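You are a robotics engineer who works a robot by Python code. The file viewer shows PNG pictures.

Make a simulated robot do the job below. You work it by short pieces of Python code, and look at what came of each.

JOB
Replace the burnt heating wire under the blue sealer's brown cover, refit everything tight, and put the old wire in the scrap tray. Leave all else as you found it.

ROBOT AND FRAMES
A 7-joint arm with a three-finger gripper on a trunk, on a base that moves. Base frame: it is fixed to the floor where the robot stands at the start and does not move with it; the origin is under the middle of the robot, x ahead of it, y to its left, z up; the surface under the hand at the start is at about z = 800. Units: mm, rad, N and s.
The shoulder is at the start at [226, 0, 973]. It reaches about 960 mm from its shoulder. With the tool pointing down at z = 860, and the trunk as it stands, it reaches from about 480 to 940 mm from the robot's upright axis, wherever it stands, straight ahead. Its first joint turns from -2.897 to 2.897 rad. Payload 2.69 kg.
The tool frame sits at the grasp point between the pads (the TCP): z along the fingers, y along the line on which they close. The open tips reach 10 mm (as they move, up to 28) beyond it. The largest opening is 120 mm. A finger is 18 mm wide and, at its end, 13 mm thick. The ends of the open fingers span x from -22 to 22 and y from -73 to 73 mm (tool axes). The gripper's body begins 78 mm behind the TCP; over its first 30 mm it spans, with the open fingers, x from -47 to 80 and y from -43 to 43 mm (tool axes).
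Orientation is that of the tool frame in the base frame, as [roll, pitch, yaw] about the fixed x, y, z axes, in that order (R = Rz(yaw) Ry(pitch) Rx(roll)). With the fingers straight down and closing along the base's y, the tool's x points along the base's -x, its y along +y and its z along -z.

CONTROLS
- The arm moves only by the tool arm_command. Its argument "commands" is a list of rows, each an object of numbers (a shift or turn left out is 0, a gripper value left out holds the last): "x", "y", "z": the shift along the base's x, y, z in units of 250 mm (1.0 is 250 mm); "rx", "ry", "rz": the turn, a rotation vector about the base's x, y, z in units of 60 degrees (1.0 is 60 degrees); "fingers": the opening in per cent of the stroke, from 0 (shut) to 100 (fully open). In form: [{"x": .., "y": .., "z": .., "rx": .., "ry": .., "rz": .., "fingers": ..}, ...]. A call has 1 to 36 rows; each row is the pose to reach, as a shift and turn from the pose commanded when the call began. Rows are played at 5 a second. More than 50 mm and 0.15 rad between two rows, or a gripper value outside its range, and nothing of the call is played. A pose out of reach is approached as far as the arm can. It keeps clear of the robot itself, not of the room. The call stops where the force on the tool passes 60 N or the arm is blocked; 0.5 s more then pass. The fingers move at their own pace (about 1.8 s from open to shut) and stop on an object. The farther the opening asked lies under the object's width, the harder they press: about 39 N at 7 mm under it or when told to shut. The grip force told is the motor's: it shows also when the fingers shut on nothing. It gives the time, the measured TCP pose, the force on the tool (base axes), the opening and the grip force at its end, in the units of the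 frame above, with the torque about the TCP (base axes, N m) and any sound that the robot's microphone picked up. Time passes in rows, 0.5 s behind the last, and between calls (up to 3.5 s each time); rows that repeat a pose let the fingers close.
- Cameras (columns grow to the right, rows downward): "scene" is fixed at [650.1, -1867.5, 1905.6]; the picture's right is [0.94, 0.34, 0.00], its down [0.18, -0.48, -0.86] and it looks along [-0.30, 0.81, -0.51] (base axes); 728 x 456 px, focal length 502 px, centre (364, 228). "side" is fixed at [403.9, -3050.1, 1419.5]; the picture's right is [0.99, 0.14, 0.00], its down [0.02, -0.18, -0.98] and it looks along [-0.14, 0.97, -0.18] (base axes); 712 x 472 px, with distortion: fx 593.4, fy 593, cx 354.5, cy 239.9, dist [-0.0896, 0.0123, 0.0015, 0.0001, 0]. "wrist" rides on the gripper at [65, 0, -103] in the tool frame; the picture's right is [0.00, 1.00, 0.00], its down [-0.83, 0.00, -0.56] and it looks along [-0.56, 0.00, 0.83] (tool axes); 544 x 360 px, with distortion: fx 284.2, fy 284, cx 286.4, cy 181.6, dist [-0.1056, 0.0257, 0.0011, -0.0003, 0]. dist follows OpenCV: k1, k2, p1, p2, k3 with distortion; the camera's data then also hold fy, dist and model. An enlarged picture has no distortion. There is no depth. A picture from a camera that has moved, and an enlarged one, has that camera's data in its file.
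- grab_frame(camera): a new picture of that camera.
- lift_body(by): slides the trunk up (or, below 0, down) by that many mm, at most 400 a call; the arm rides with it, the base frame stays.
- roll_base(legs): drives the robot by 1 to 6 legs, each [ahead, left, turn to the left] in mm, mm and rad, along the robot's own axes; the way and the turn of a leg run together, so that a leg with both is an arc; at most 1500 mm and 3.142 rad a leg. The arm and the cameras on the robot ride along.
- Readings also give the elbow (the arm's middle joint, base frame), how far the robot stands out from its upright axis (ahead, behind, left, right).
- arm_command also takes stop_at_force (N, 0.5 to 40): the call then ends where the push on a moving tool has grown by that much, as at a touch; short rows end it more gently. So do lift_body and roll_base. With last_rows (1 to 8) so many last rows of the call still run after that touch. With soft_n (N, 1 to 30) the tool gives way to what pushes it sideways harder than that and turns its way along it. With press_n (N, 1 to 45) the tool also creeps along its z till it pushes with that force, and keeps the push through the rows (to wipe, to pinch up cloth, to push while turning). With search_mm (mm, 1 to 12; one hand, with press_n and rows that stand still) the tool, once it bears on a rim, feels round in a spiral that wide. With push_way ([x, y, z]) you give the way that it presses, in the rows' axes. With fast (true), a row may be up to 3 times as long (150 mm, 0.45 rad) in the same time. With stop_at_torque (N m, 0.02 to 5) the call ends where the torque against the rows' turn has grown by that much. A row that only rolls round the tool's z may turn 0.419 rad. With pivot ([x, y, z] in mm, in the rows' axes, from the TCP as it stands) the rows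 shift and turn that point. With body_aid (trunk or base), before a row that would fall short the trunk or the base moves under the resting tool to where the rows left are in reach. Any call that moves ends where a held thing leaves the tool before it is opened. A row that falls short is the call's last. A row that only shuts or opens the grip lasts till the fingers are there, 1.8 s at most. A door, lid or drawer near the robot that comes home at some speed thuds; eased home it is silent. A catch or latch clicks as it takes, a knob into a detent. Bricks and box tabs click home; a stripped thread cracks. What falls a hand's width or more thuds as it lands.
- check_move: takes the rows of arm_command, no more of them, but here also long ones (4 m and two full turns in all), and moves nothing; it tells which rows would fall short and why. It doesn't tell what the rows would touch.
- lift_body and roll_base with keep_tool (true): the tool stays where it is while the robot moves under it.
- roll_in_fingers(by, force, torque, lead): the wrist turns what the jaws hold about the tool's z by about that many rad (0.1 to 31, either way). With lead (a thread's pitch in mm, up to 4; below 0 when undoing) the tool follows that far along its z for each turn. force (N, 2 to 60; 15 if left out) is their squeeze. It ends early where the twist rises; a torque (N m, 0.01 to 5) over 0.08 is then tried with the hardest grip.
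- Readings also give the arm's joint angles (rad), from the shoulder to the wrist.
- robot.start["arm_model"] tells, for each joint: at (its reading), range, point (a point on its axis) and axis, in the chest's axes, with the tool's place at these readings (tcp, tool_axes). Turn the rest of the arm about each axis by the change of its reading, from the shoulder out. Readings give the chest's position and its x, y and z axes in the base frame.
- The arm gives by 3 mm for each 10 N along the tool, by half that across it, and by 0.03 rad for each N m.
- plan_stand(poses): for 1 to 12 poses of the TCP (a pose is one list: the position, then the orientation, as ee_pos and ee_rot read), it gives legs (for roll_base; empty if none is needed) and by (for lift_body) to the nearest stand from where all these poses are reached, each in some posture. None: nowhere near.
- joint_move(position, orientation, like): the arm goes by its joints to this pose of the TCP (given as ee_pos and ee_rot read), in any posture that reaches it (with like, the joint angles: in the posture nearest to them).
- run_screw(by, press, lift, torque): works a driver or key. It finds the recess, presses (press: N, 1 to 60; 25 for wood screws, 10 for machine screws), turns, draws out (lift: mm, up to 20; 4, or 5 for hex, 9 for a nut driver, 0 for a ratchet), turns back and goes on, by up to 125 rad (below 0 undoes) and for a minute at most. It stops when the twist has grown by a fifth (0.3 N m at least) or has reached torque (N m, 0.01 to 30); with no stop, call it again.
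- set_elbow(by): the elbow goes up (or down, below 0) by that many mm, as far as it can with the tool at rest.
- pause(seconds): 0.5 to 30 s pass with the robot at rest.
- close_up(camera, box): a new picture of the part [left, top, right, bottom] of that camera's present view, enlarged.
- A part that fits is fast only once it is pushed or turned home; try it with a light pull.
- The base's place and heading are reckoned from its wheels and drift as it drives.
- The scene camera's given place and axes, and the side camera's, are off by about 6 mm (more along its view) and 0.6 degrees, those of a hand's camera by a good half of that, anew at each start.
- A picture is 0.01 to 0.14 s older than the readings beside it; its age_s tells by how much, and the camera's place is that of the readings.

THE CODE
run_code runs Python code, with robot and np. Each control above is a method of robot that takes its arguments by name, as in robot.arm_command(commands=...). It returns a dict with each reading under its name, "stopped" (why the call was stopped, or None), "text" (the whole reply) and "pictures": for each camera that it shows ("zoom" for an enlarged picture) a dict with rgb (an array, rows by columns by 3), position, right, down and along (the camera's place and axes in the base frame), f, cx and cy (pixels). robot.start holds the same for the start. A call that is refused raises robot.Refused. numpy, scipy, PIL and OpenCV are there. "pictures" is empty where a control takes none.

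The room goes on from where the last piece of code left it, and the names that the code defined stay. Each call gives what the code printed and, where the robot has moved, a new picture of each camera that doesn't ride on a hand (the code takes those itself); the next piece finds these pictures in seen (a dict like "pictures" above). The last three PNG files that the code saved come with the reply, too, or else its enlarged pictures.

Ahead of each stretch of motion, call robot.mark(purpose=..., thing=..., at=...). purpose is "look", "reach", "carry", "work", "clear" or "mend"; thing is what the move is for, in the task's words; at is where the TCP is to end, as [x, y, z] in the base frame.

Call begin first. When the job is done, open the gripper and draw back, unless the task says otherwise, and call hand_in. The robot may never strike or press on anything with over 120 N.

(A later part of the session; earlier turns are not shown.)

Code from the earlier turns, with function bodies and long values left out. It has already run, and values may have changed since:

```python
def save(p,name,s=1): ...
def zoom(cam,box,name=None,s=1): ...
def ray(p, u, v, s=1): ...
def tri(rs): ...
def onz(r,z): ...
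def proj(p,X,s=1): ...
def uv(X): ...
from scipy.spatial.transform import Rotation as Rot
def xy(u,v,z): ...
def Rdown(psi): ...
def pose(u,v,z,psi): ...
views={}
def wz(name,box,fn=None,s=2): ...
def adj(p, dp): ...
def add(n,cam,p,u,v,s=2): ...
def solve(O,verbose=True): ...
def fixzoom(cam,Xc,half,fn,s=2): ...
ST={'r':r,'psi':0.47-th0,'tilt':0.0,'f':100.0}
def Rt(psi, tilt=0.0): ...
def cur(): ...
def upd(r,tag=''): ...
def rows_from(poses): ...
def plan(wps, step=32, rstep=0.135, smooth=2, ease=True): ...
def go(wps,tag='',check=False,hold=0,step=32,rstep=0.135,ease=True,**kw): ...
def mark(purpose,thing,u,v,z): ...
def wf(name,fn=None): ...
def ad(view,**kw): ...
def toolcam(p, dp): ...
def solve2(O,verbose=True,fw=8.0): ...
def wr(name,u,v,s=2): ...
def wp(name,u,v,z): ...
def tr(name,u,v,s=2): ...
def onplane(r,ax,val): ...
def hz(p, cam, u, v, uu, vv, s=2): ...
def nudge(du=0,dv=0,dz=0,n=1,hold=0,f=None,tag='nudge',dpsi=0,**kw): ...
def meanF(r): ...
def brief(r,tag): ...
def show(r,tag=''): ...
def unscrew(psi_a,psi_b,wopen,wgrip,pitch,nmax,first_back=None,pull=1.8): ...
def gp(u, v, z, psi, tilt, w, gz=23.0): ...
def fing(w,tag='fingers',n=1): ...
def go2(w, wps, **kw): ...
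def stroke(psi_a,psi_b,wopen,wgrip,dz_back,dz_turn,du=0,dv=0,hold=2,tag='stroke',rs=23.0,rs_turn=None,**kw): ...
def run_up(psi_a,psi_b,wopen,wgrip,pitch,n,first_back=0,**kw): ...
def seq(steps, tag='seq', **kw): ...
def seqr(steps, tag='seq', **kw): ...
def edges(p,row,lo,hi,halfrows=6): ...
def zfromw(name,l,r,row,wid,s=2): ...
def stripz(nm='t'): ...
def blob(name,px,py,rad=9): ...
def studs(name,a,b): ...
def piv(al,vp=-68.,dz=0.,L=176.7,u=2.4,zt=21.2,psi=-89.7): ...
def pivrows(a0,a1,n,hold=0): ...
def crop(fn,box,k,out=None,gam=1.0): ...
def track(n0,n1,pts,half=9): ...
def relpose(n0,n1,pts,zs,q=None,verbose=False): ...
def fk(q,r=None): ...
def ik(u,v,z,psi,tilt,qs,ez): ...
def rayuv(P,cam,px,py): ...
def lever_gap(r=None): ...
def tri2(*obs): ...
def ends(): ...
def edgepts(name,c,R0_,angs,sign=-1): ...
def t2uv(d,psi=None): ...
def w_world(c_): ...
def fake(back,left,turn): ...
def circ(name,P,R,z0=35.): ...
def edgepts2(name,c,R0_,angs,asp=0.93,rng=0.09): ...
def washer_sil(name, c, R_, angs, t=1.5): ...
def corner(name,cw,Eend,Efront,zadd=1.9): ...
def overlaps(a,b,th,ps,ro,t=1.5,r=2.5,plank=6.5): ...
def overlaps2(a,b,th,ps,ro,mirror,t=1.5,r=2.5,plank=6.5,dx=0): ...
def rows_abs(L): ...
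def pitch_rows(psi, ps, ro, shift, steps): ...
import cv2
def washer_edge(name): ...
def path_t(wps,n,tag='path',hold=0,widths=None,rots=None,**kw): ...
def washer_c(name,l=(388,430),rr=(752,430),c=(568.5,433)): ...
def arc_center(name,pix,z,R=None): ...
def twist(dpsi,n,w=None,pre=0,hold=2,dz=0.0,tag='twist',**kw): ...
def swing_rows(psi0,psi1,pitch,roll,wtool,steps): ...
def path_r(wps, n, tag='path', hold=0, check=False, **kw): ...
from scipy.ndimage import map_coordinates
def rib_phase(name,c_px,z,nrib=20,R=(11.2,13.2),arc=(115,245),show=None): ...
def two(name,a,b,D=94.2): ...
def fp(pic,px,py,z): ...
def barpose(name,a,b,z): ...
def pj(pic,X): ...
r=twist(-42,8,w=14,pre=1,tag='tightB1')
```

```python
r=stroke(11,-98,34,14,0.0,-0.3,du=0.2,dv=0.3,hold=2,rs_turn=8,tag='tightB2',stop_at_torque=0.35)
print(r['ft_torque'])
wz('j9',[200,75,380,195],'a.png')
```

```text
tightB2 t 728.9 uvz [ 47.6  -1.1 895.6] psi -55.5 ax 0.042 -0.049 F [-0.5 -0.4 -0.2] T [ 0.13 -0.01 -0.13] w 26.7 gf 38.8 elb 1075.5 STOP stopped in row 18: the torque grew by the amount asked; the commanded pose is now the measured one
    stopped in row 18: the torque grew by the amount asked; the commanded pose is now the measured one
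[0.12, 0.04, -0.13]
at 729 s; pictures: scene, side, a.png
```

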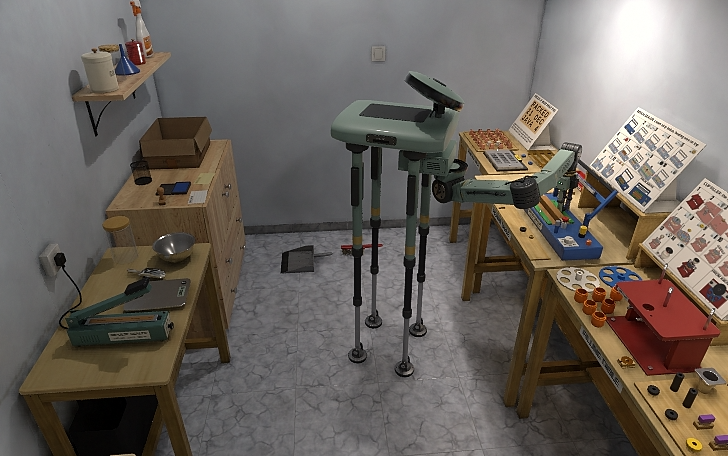

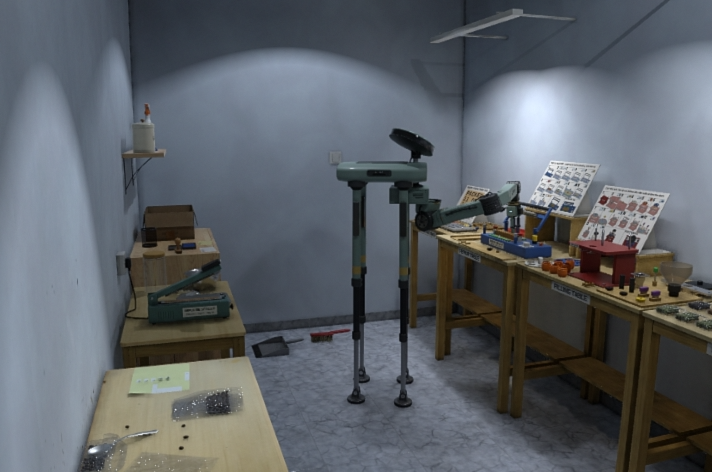

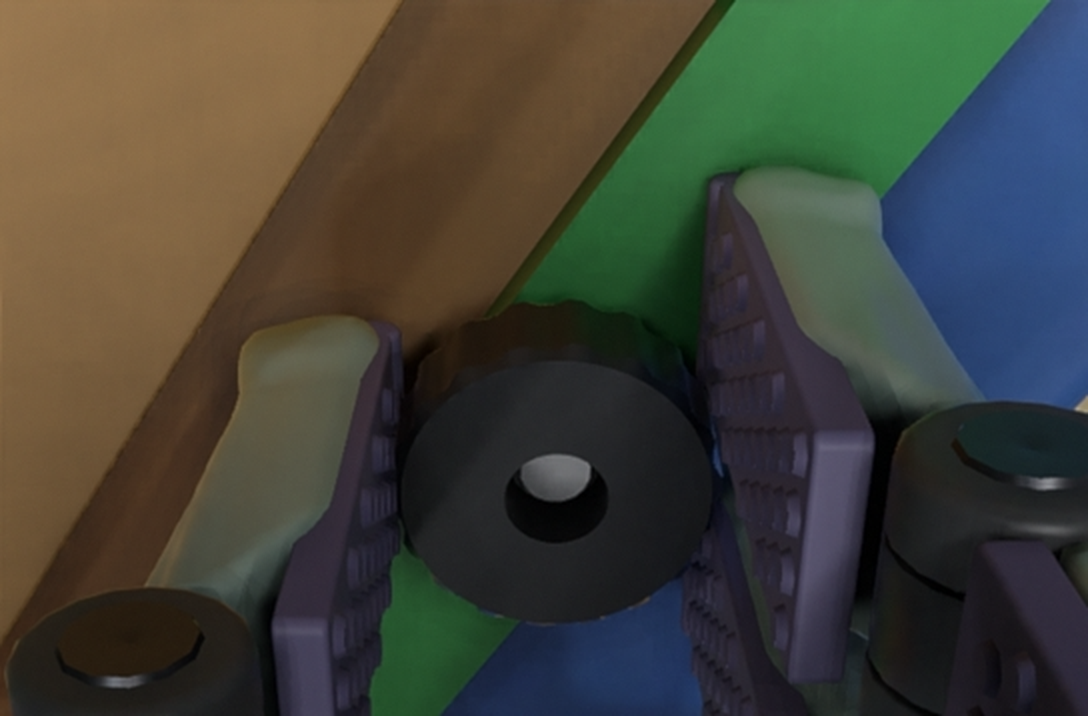

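```python
fixzoom('side',xy(70,-2,960),26,'a.png');fixzoom('scene',xy(70,-2,970),30,'b.png')
try: print(lever_gap())
except Exception as e: print(e)
print(ST['r']['text'])
```

```text
(145, array([-233., -224., 1075.]))
clock: 728.9
ee_pos: [813.9, 180.2, 895.6]
ee_rot: [3.135, 0.064, 2.61]
contact_force: [-0.3, -0.6, -0.2]
ft_torque: [0.12, 0.04, -0.13]
gripper_width: 26.7
gripper_force: 38.8
joint angles: [0.625, 1.855, -1.37, 1.799, -1.309, 1.702, -1.372]
elbow: [655.9, -138.5, 1075.5]
joints allow a turn about the tool's z of: [4.363, -1.571]
trunk travel left (down, up): [-545.0, 69.0]
robot x, y, heading: [126.4, 25.3, 0.022]
stands out: [734.0, 306.0, 306.0, 306.0]
chest position: [251.3, 23.7, 967.7]
chest axes: [[0.9997, 0.0228, 0.0], [-0.0228, 0.9997, 0.0001], [0.0, -0.0001, 1.0]]
stopped in row 18: the torque grew by the amount asked; the commanded pose is now the measured one
at 729 s; pictures: a.png, b.png
```

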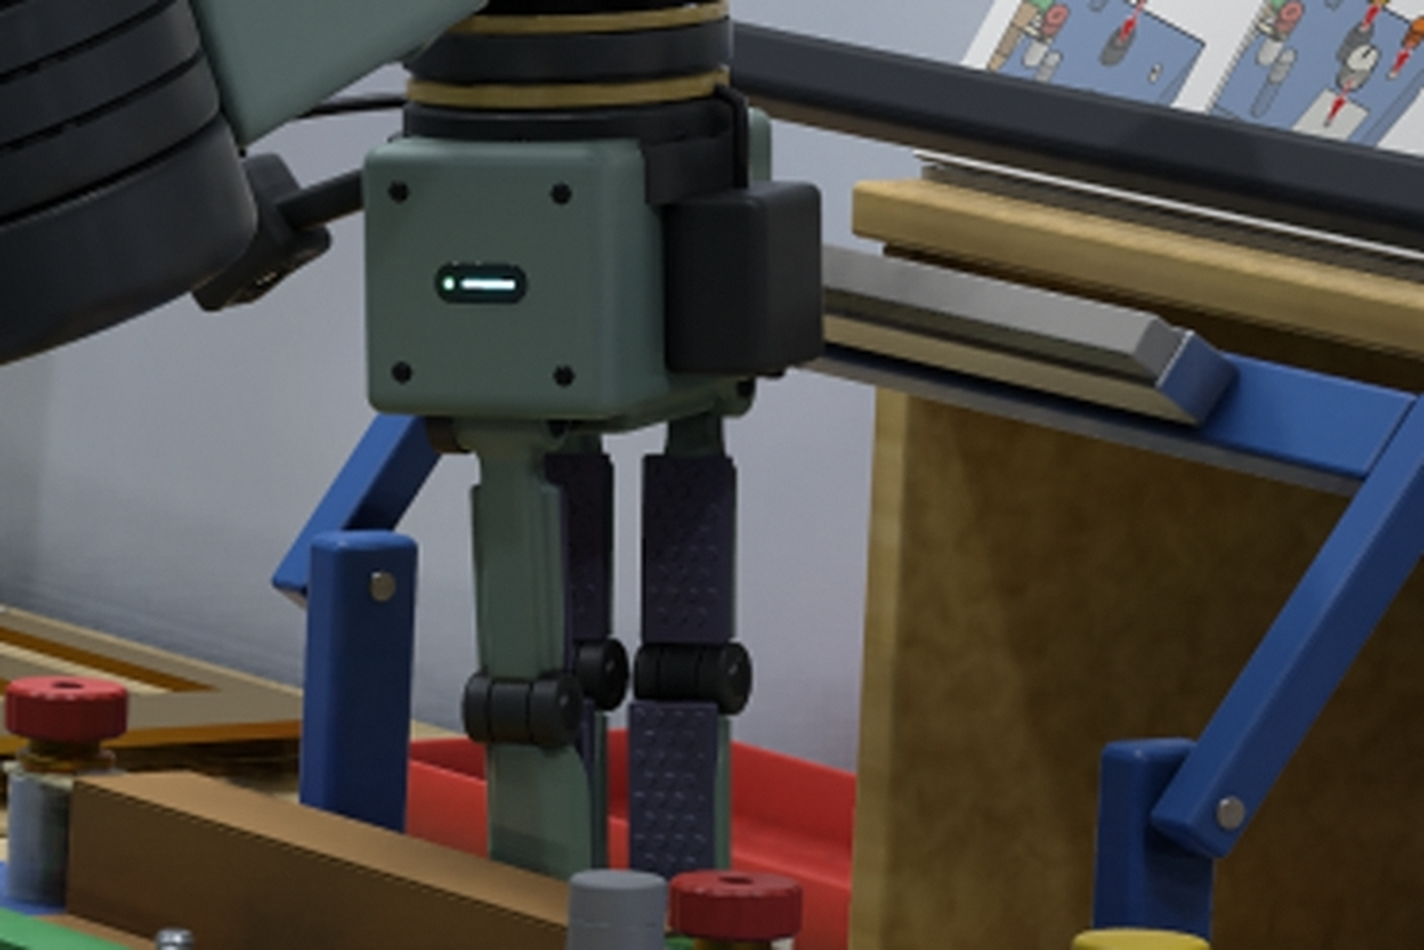

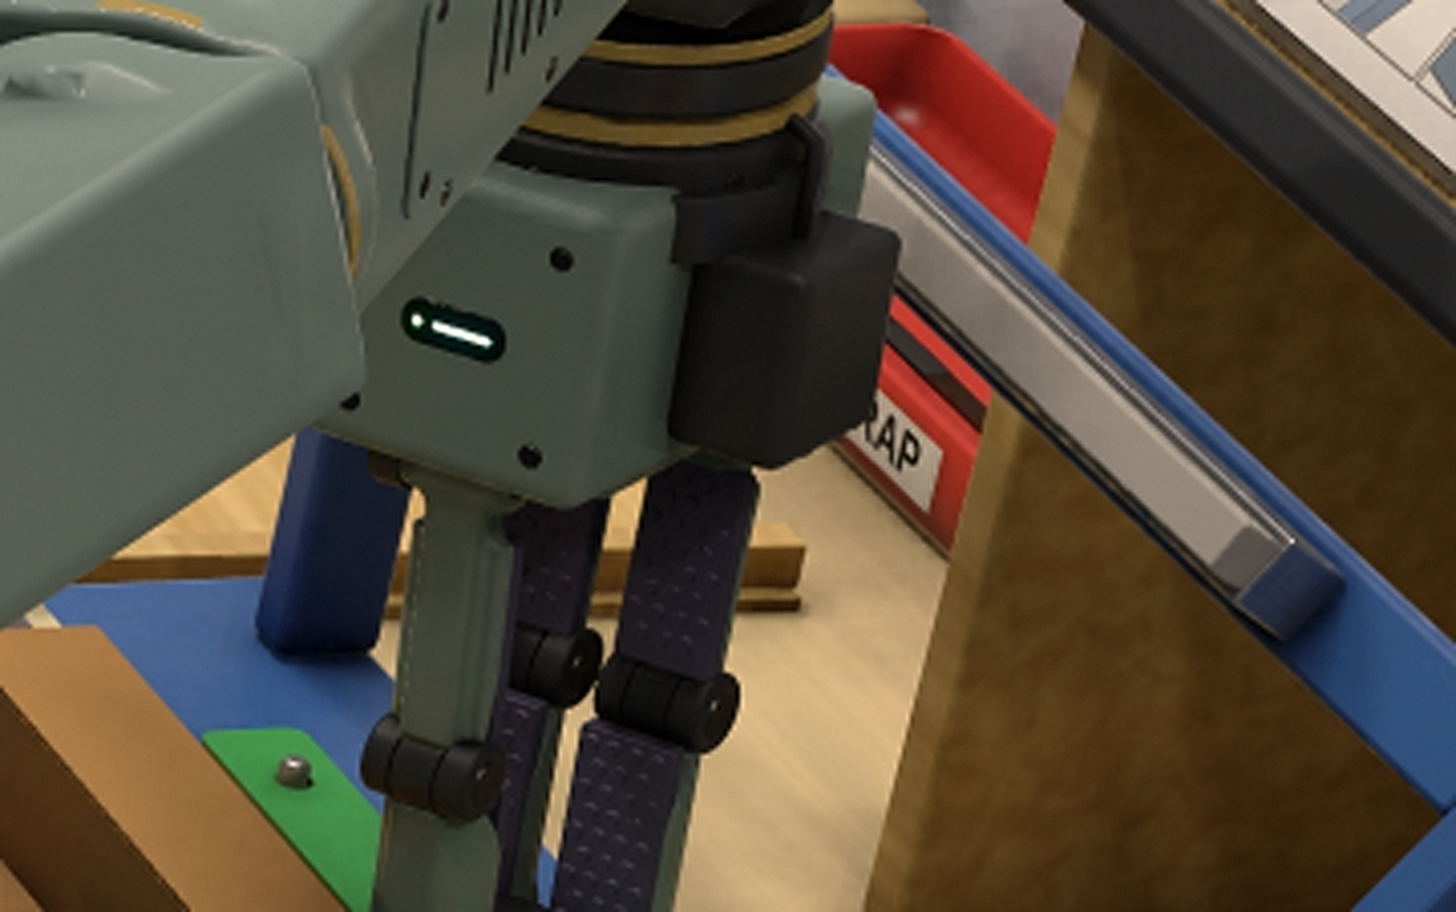

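```python
r=twist(-20,5,tag='tightB3')
print(r['ft_torque'])
wz('j10',[200,75,380,195],'a.png')
```

```text
tightB3 t 730.4 uvz [ 48.    0.5 896.6] psi -74.5 ax 0.020 -0.060 F [-0.7  3.1  0.2] T [ 0.17 -0.    0.27] w 26.7 gf 38.4 elb 1083.9 
[0.15, 0.07, 0.27]
at 730 s; pictures: scene, side, a.png
```

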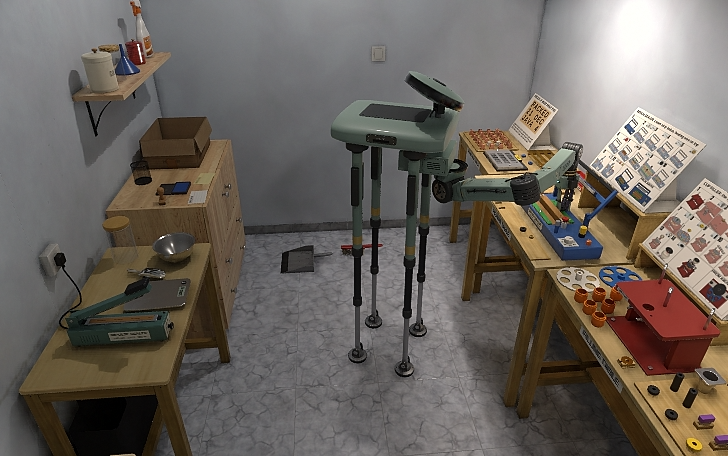

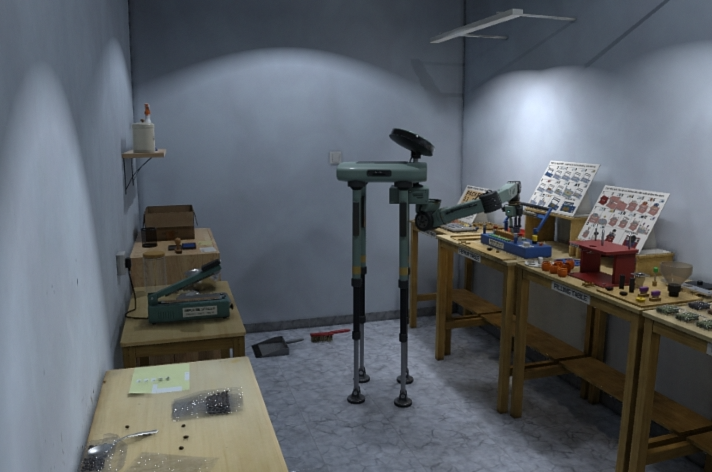

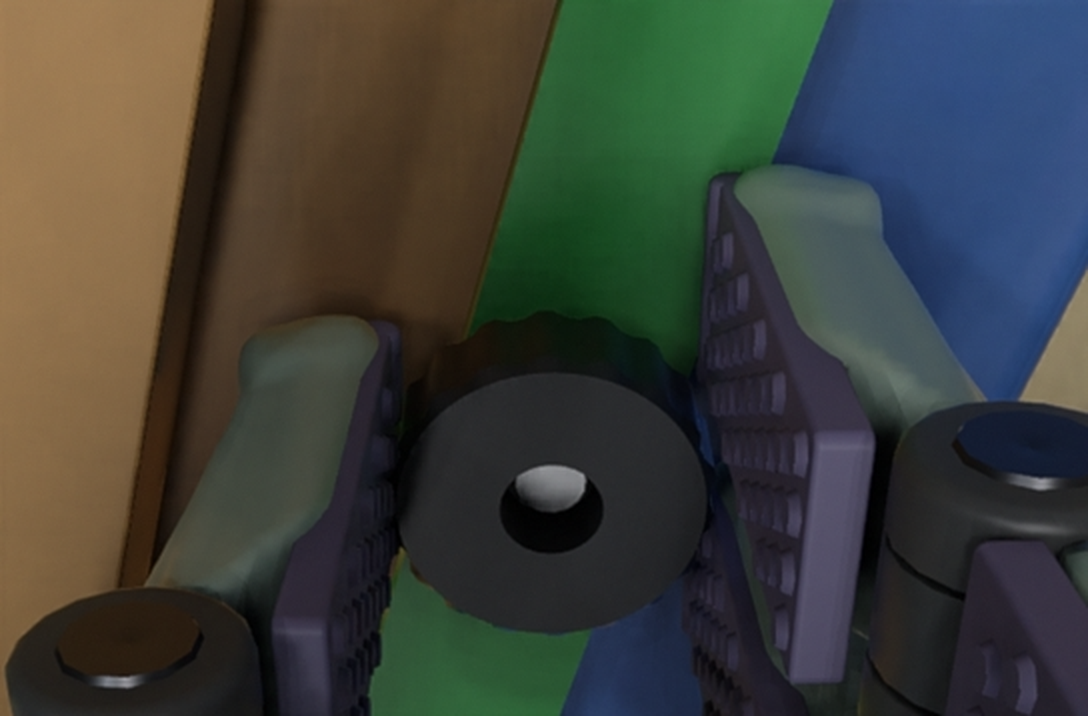

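```python
r=twist(-22,5,tag='tightB4')
print(r['ft_torque'])
wz('j11',[200,75,380,195],'a.png')
def rib_phase2(name,c_px,z,R=(13.0,15.2),arc=(-40,40),nrib=20,dzr=10.5):
    # silhouette of the lower knurl edge on the camera side, dark nut against lighter ground
    Rm=Rot.from_rotvec([0,np.radians(np.degrees(ST['tilt'])),0])
    n=Rm.apply([0,0,1.]);ex=Rm.apply([1.,0,0]);ey=np.array([0,1.,0])
    c=onplane(tr(name,*c_px),2,z)+n*dzr
    pts=[(400,200),(700,200),(700,650),(400,650)];Pp=[]
    for p in pts:
        o,d=tr(name,*p);X=o+d*((c-o)@n)/(d@n);Pp.append([(X-c)@ex,(X-c)@ey])
    H=cv2.getPerspectiveTransform(np.array(Pp,np.float32),np.array(pts,np.float32)/2-0.5)
    th=np.radians(np.arange(arc[0],arc[1],0.5));rr=np.arange(R[0]-1.5,R[1]+1.5,0.05)
    q=cv2.perspectiveTransform(np.stack([rr[:,None]*np.cos(th),rr[:,None]*np.sin(th)],-1).reshape(-1,1,2).astype(np.float32),H).reshape(len(rr),len(th),2)
    im=views[name]['rgb'].astype(float).sum(2);I=map_coordinates(im,[q[...,1],q[...,0]],order=1)
    G=np.gradient(I,axis=0);G=np.clip(G,0,None)**2;e=(G*rr[:,None]).sum(0)/G.sum(0)
    A=np.c_[np.cos(nrib*th),np.sin(nrib*th),np.ones_like(th),th,th**2,th**3];k=np.linalg.lstsq(A,e,rcond=None)[0]
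    return np.degrees(np.arctan2(k[1],k[0]))/nrib,np.hypot(k[0],k[1]),k[2]
```

```text
tightB4 t 731.9 uvz [ 49.3   0.6 895.3] psi -96.3 ax -0.004 -0.066 F [4.5 1.8 0.3] T [ 0.02 -0.01  0.55] w 27.3 gf 38.9 elb 1098.1 
[0.02, 0.0, 0.55]
at 732 s; pictures: scene, side, a.png
```

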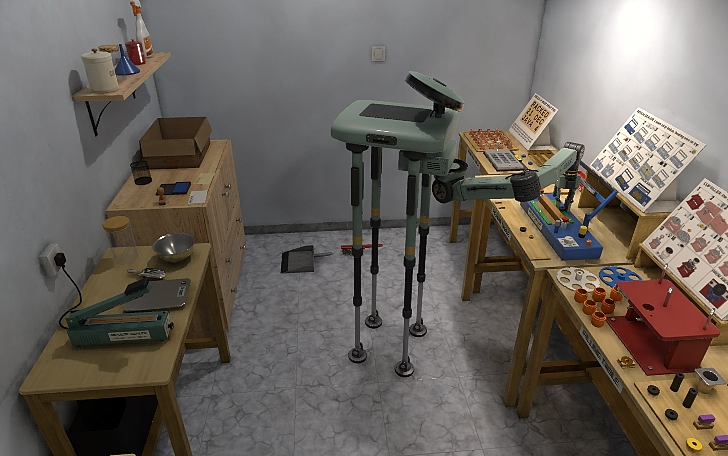

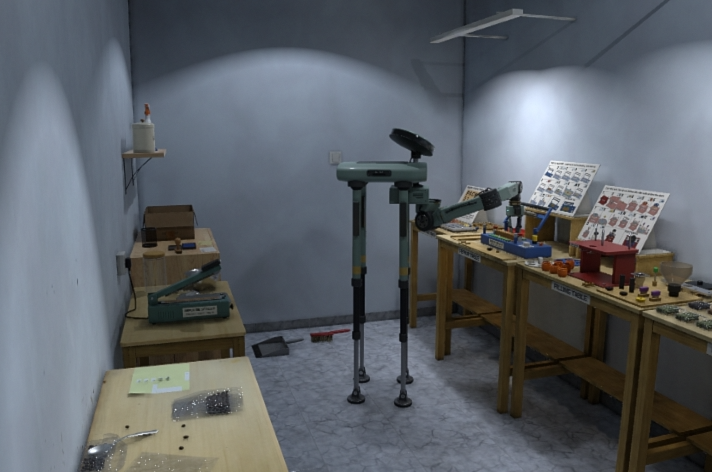

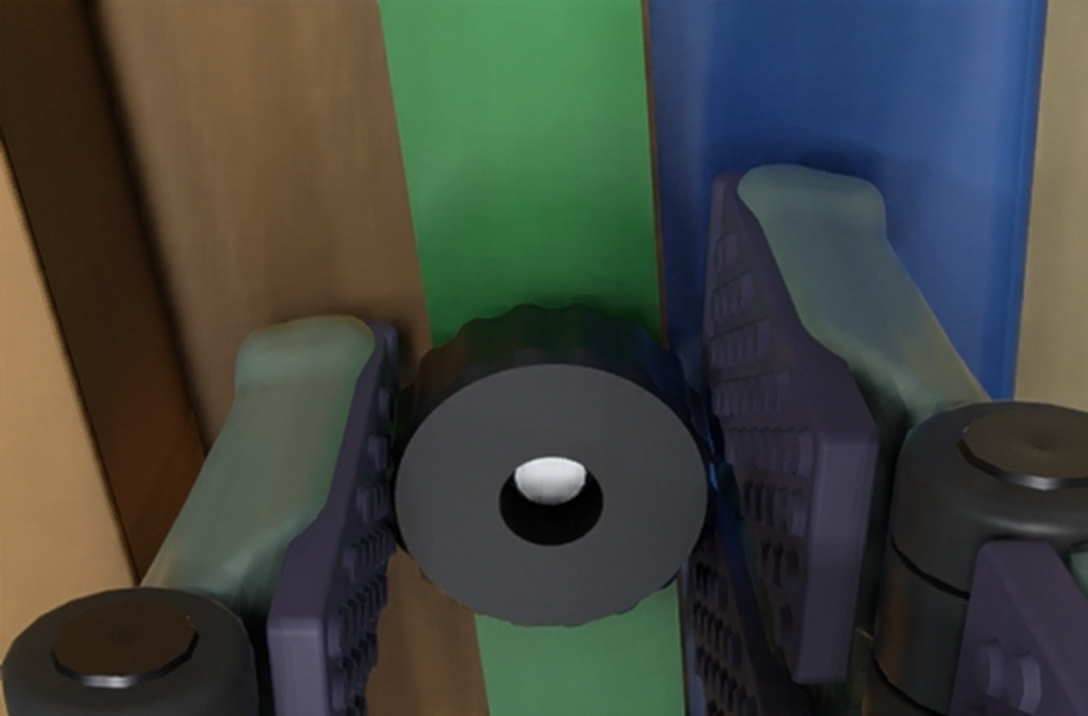

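```python
mark('clear','rear black nut',48,0.6,925)
r=seq([(0,0,0,34),(0,0,0,34),(0,0,10,34),(-1,0,28,34)],'rel')
wz('j12',[200,75,380,195],'c.png')
mark('reach','front black nut',-133.5,-57,866)
wps=[(15,-8,940,-102,3,35),(-60,-32,935,-122,1,36),(-122,-54,900,-145,0,36),(-133.5,-57,878,-150,0,36),(-133.5,-57,865,-150,0,36)]
r=go(wps,'to blkF')
wz('k1',[200,75,380,195],'a.png')
pc=fixzoom('scene',xy(2,-10,890),32,'b.png')
```

```text
rel t 733.8 uvz [ 47.4   0.  922.9] psi -97.4 ax -0.003 -0.065 F [-0.  -0.3  0.2] T [-0.02  0.03 -0.02] w 33.9 gf 0.1 elb 1110.7 
to blkF t 736.2 uvz [-132.7  -58.4  864. ] psi -150.0 ax -0.001 -0.002 F [-0.3  0.7  0.7] T [ 0.   -0.02 -0.02] w 35.2 gf 0.0 elb 1098.6
at 736 s; pictures: scene, side, c.png, a.png, b.png
```

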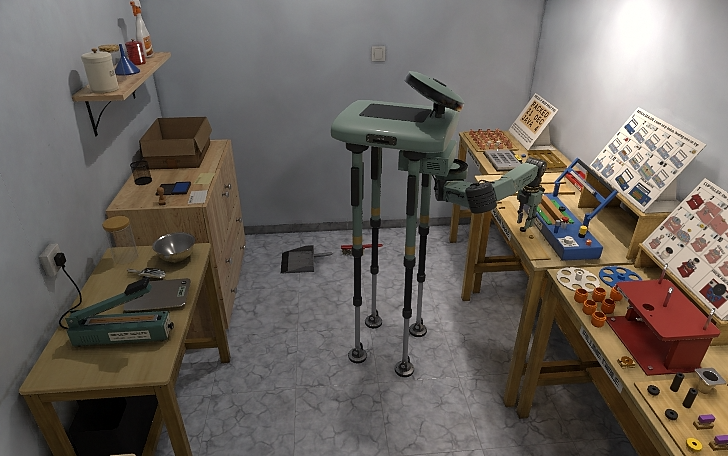

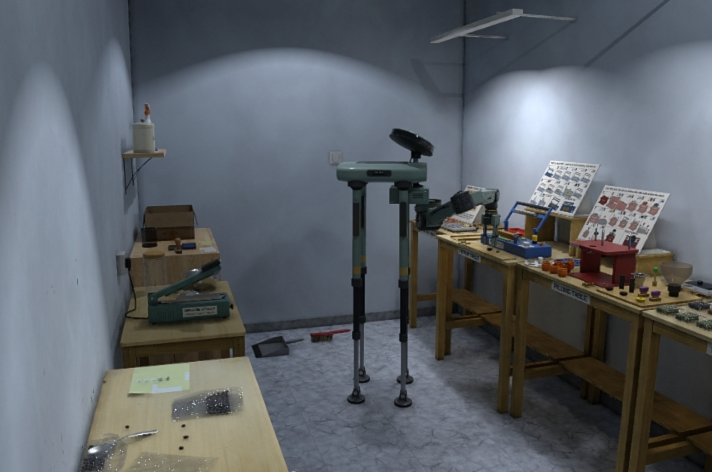

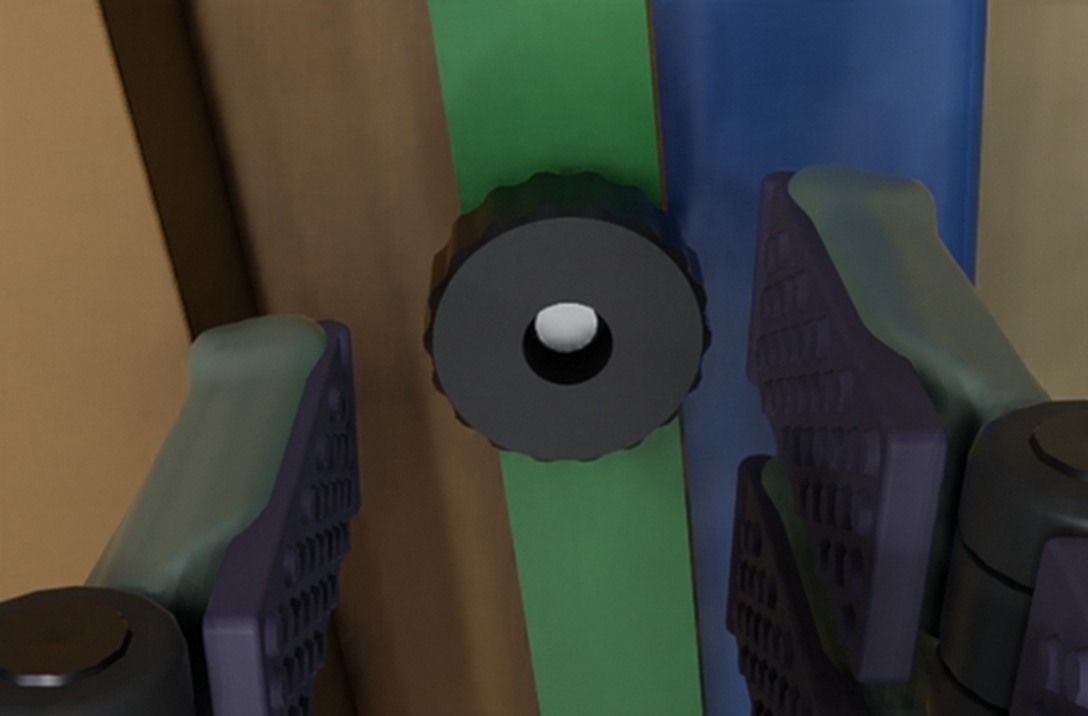

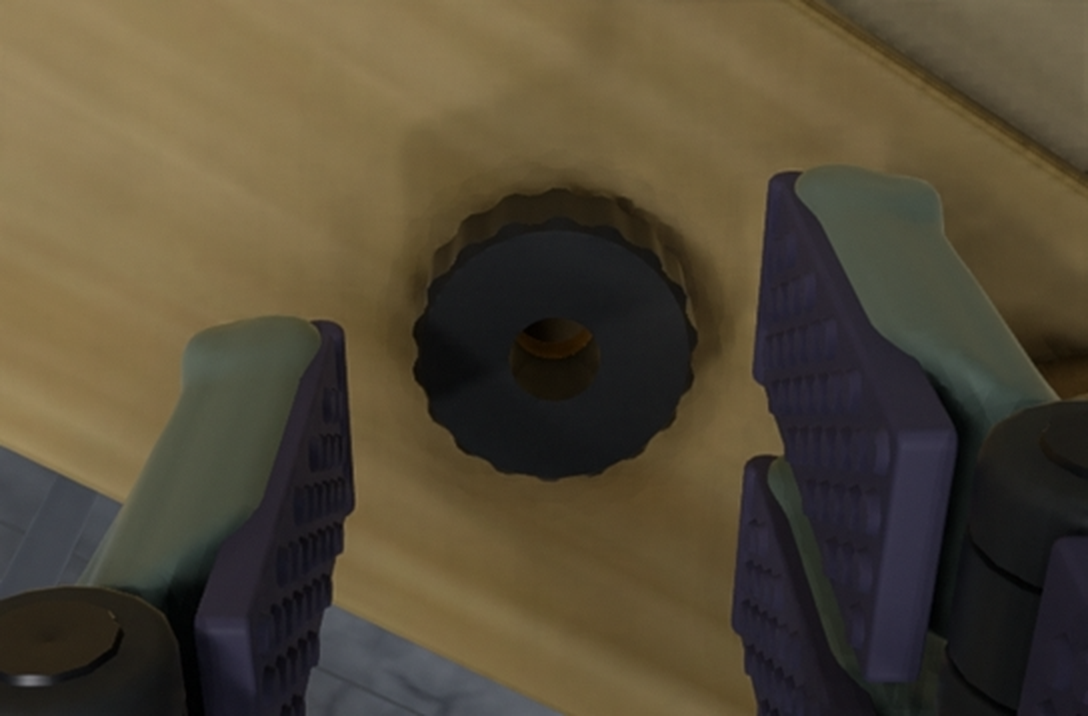

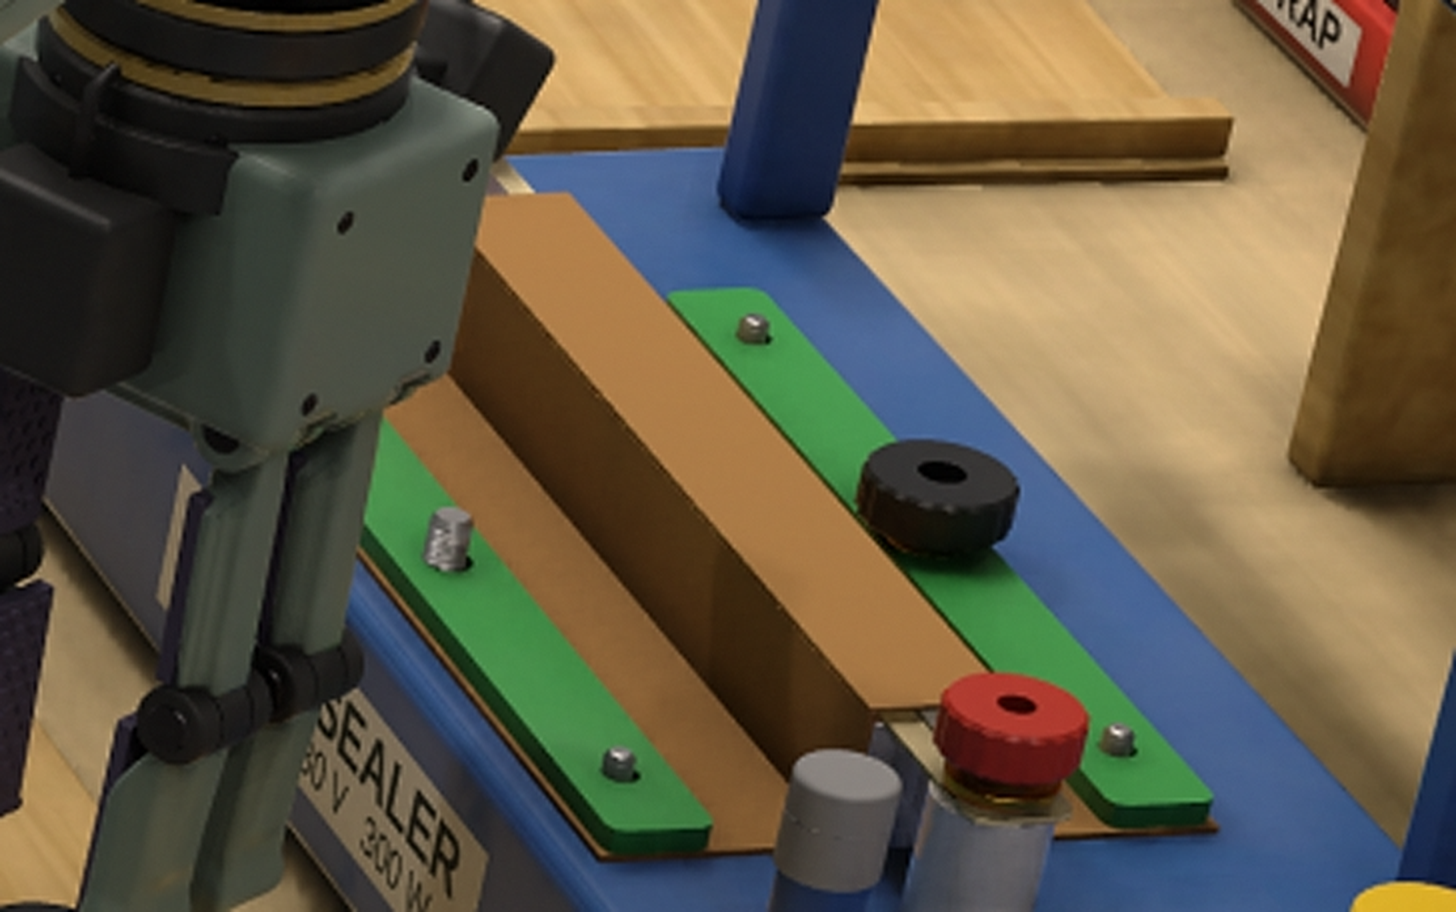

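```python
p=onplane(tr('k1',556,359),2,41.5);d=t2uv(p-np.array([-0.2,0.2,0]));print(p,d)
mark('reach','front black nut',-133+d[0],-58+d[1],841)
r=seq([(d[0]*0.6,d[1]*0.6,-8,None),(d[0],d[1],-18,None),(d[0],d[1],-23.2,None),(d[0],d[1],-23.2,None),(d[0],d[1],-23.2,23),(d[0],d[1],-23.2,23),(d[0],d[1],-23.2,23)],'grip blkF')
wz('k2',[200,75,380,195],'c.png')
if 25.5<r['gripper_width']<28.5 and r['gripper_force']>10:
    mark('carry','front black nut',-45,-3,905)
    r=go([(-130,-56,882,-153,0,None),(-105,-40,930,-160,0,None),(-65,-15,946,-166,0,None),(-45,-3,944,-168,0,None)],'carry blkF')
    wz('k3',[200,45,380,165],'a.png')
    ps_=fixzoom('side',xy(-44.5,-1,895),16,'b.png')
```

```text
[-0.24  0.78 41.5 ] [  0.19  -0.59 -41.5 ]
grip blkF t 738.3 uvz [-133.4  -58.1  843.4] psi -150.0 ax -0.001 -0.002 F [-0.2 -0.  -0.1] T [0.02 0.01 0.05] w 27.0 gf 14.6 elb 1087.0 
carry blkF t 740.2 uvz [-45.1  -3.1 944.1] psi -168.0 ax 0.002 -0.001 F [-0.1  0.4  0.7] T [-0.   -0.01  0.  ] w 27.0 gf 15.1 elb 1116.6
at 740 s; pictures: scene, side, c.png, a.png, b.png
```

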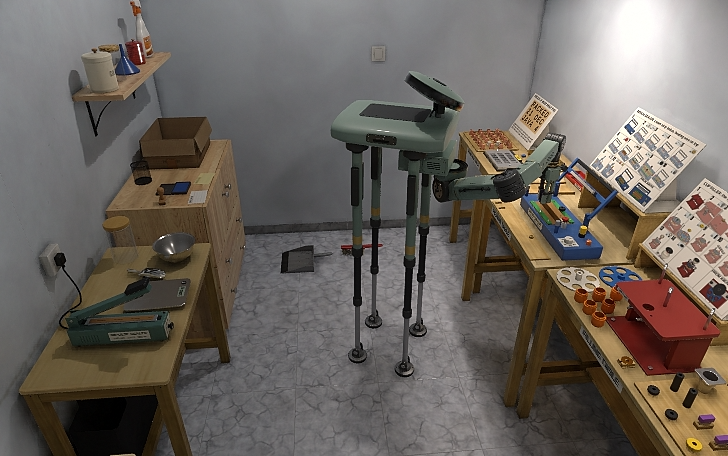

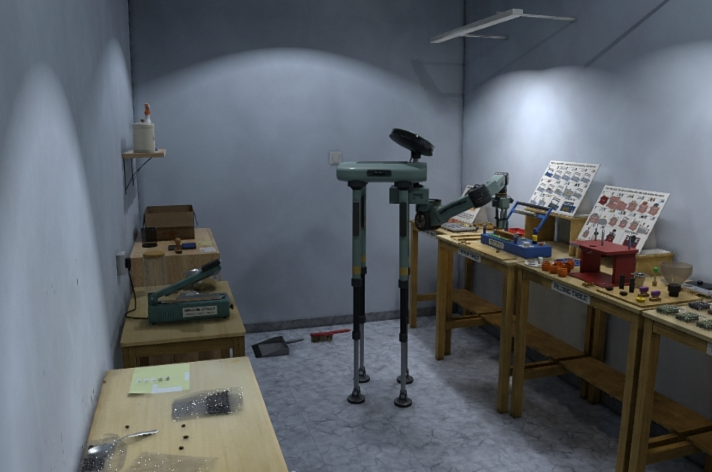

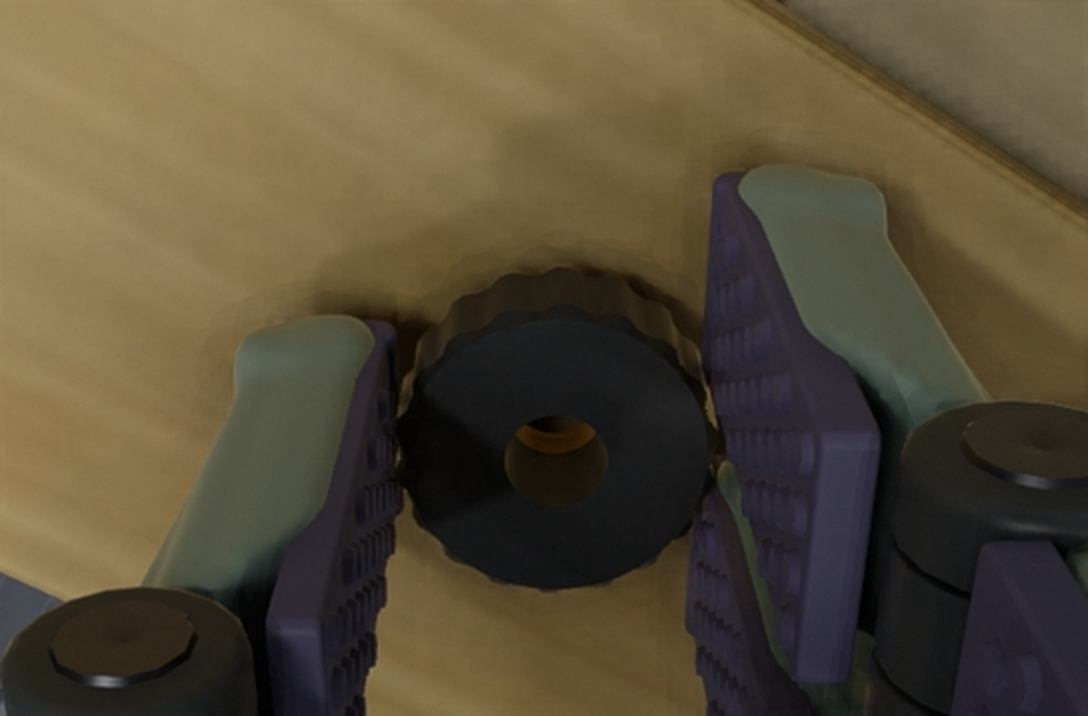

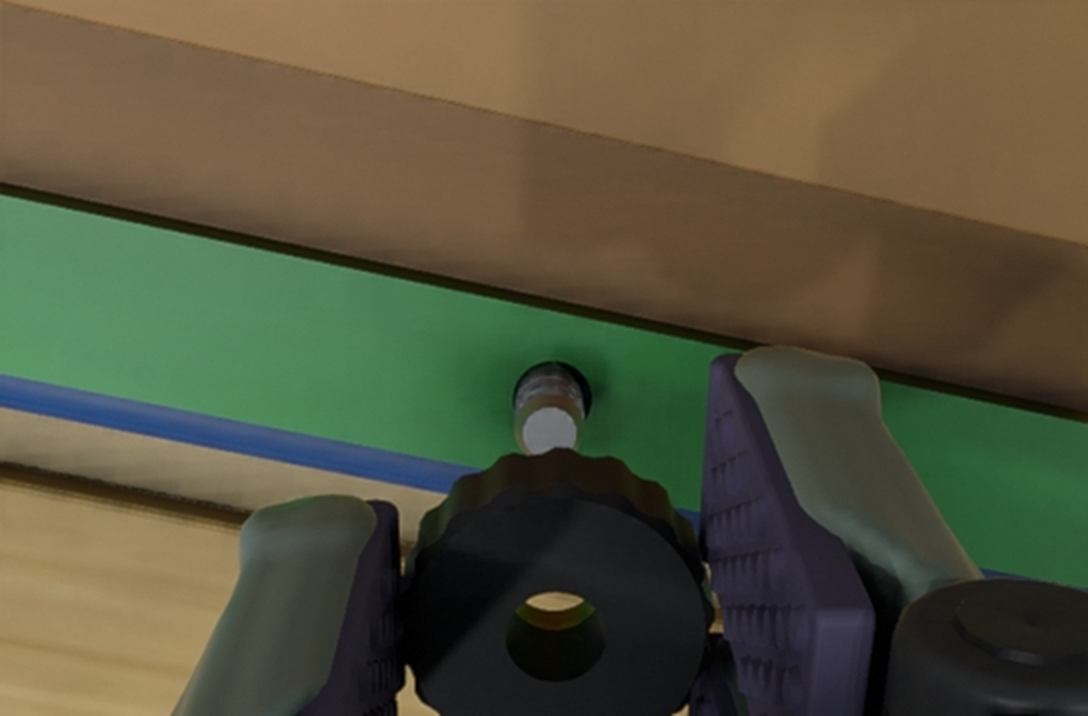

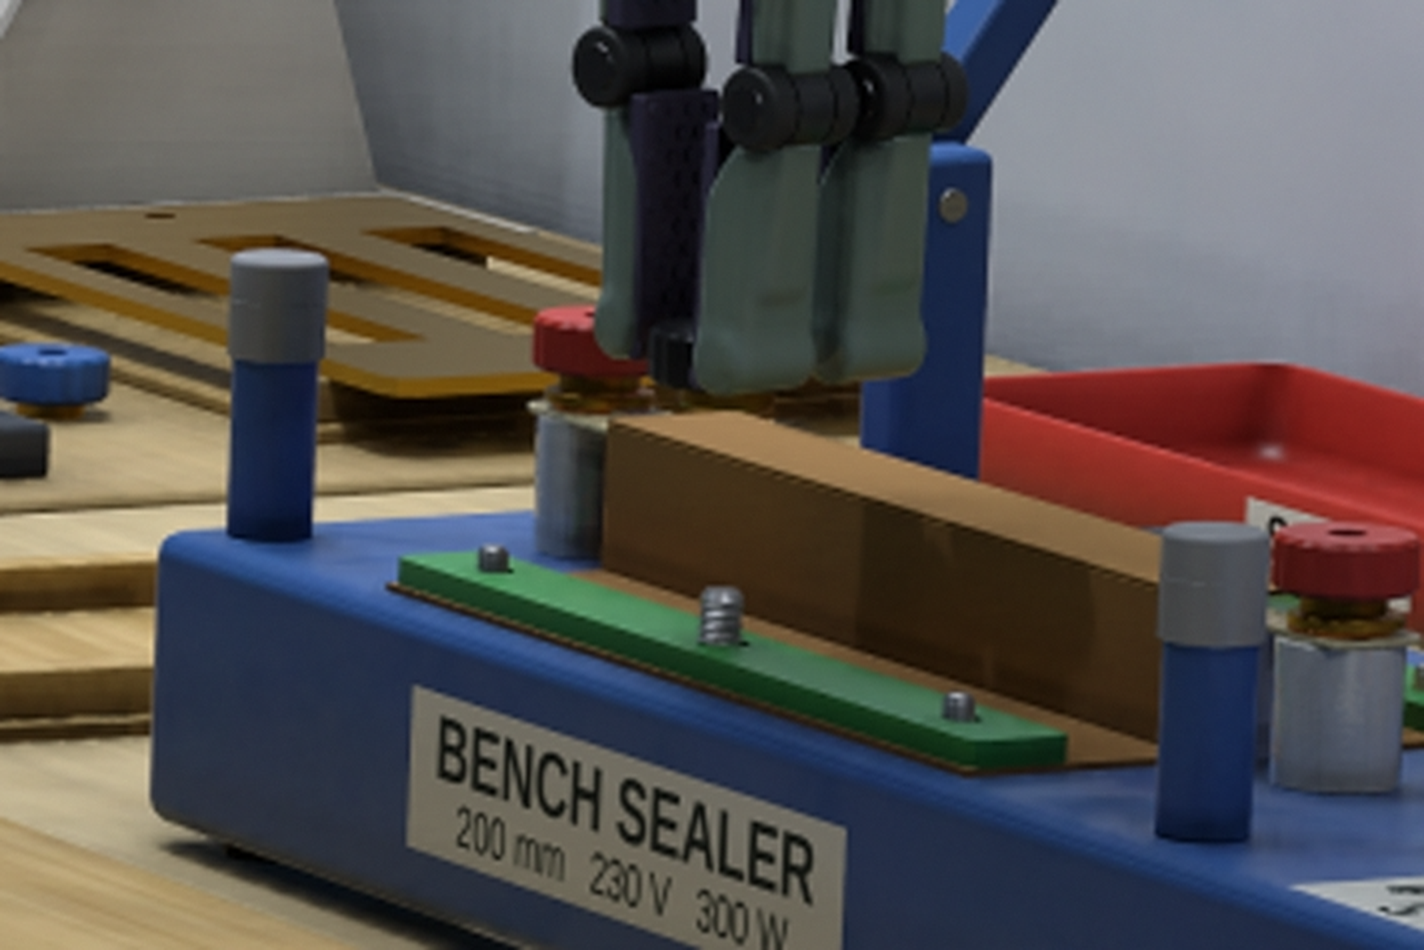

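```python
pn=onplane(tr('k3',556,637),2,19.5);p=onplane(tr('k3',549.5,431),2,67.7);pn2=pn.copy();pn2[2]=33
dw=t2uv(p+np.array([1.3,0,0])-pn2);print(pn,p,dw,0.853*dw[0]-0.524*dw[1])
a=np.array([0.853,-0.524]);d=dw[:2]+a*0.6*(-0.8-a@dw[:2]);print(d)
r=seq([(d[0]*0.6,d[1]*0.6,-8,None),(d[0],d[1],-19,None),(d[0],d[1],-27,None),(d[0],d[1],-30,None)],'lower')
wz('k4',[200,45,380,165],'a.png')
ps_=fixzoom('side',xy(-44.5,-1,895),16,'b.png')
pc=fixzoom('scene',xy(-44.5,-1,885),18,'c.png')
```

```text
[ 0.51  0.48 19.5 ] [ 0.54  0.53 67.7 ] [  1.39   0.19 -34.7 ] 1.0863204851916541
[0.43 0.78]
lower t 741.2 uvz [-43.3  -2.4 912. ] psi -168.0 ax 0.000 -0.002 F [ 0.  -0.7 -0.4] T [ 0.01  0.02 -0.04] w 27.0 gf 14.6 elb 1105.1
at 741 s; pictures: scene, side, a.png, b.png, c.png
```

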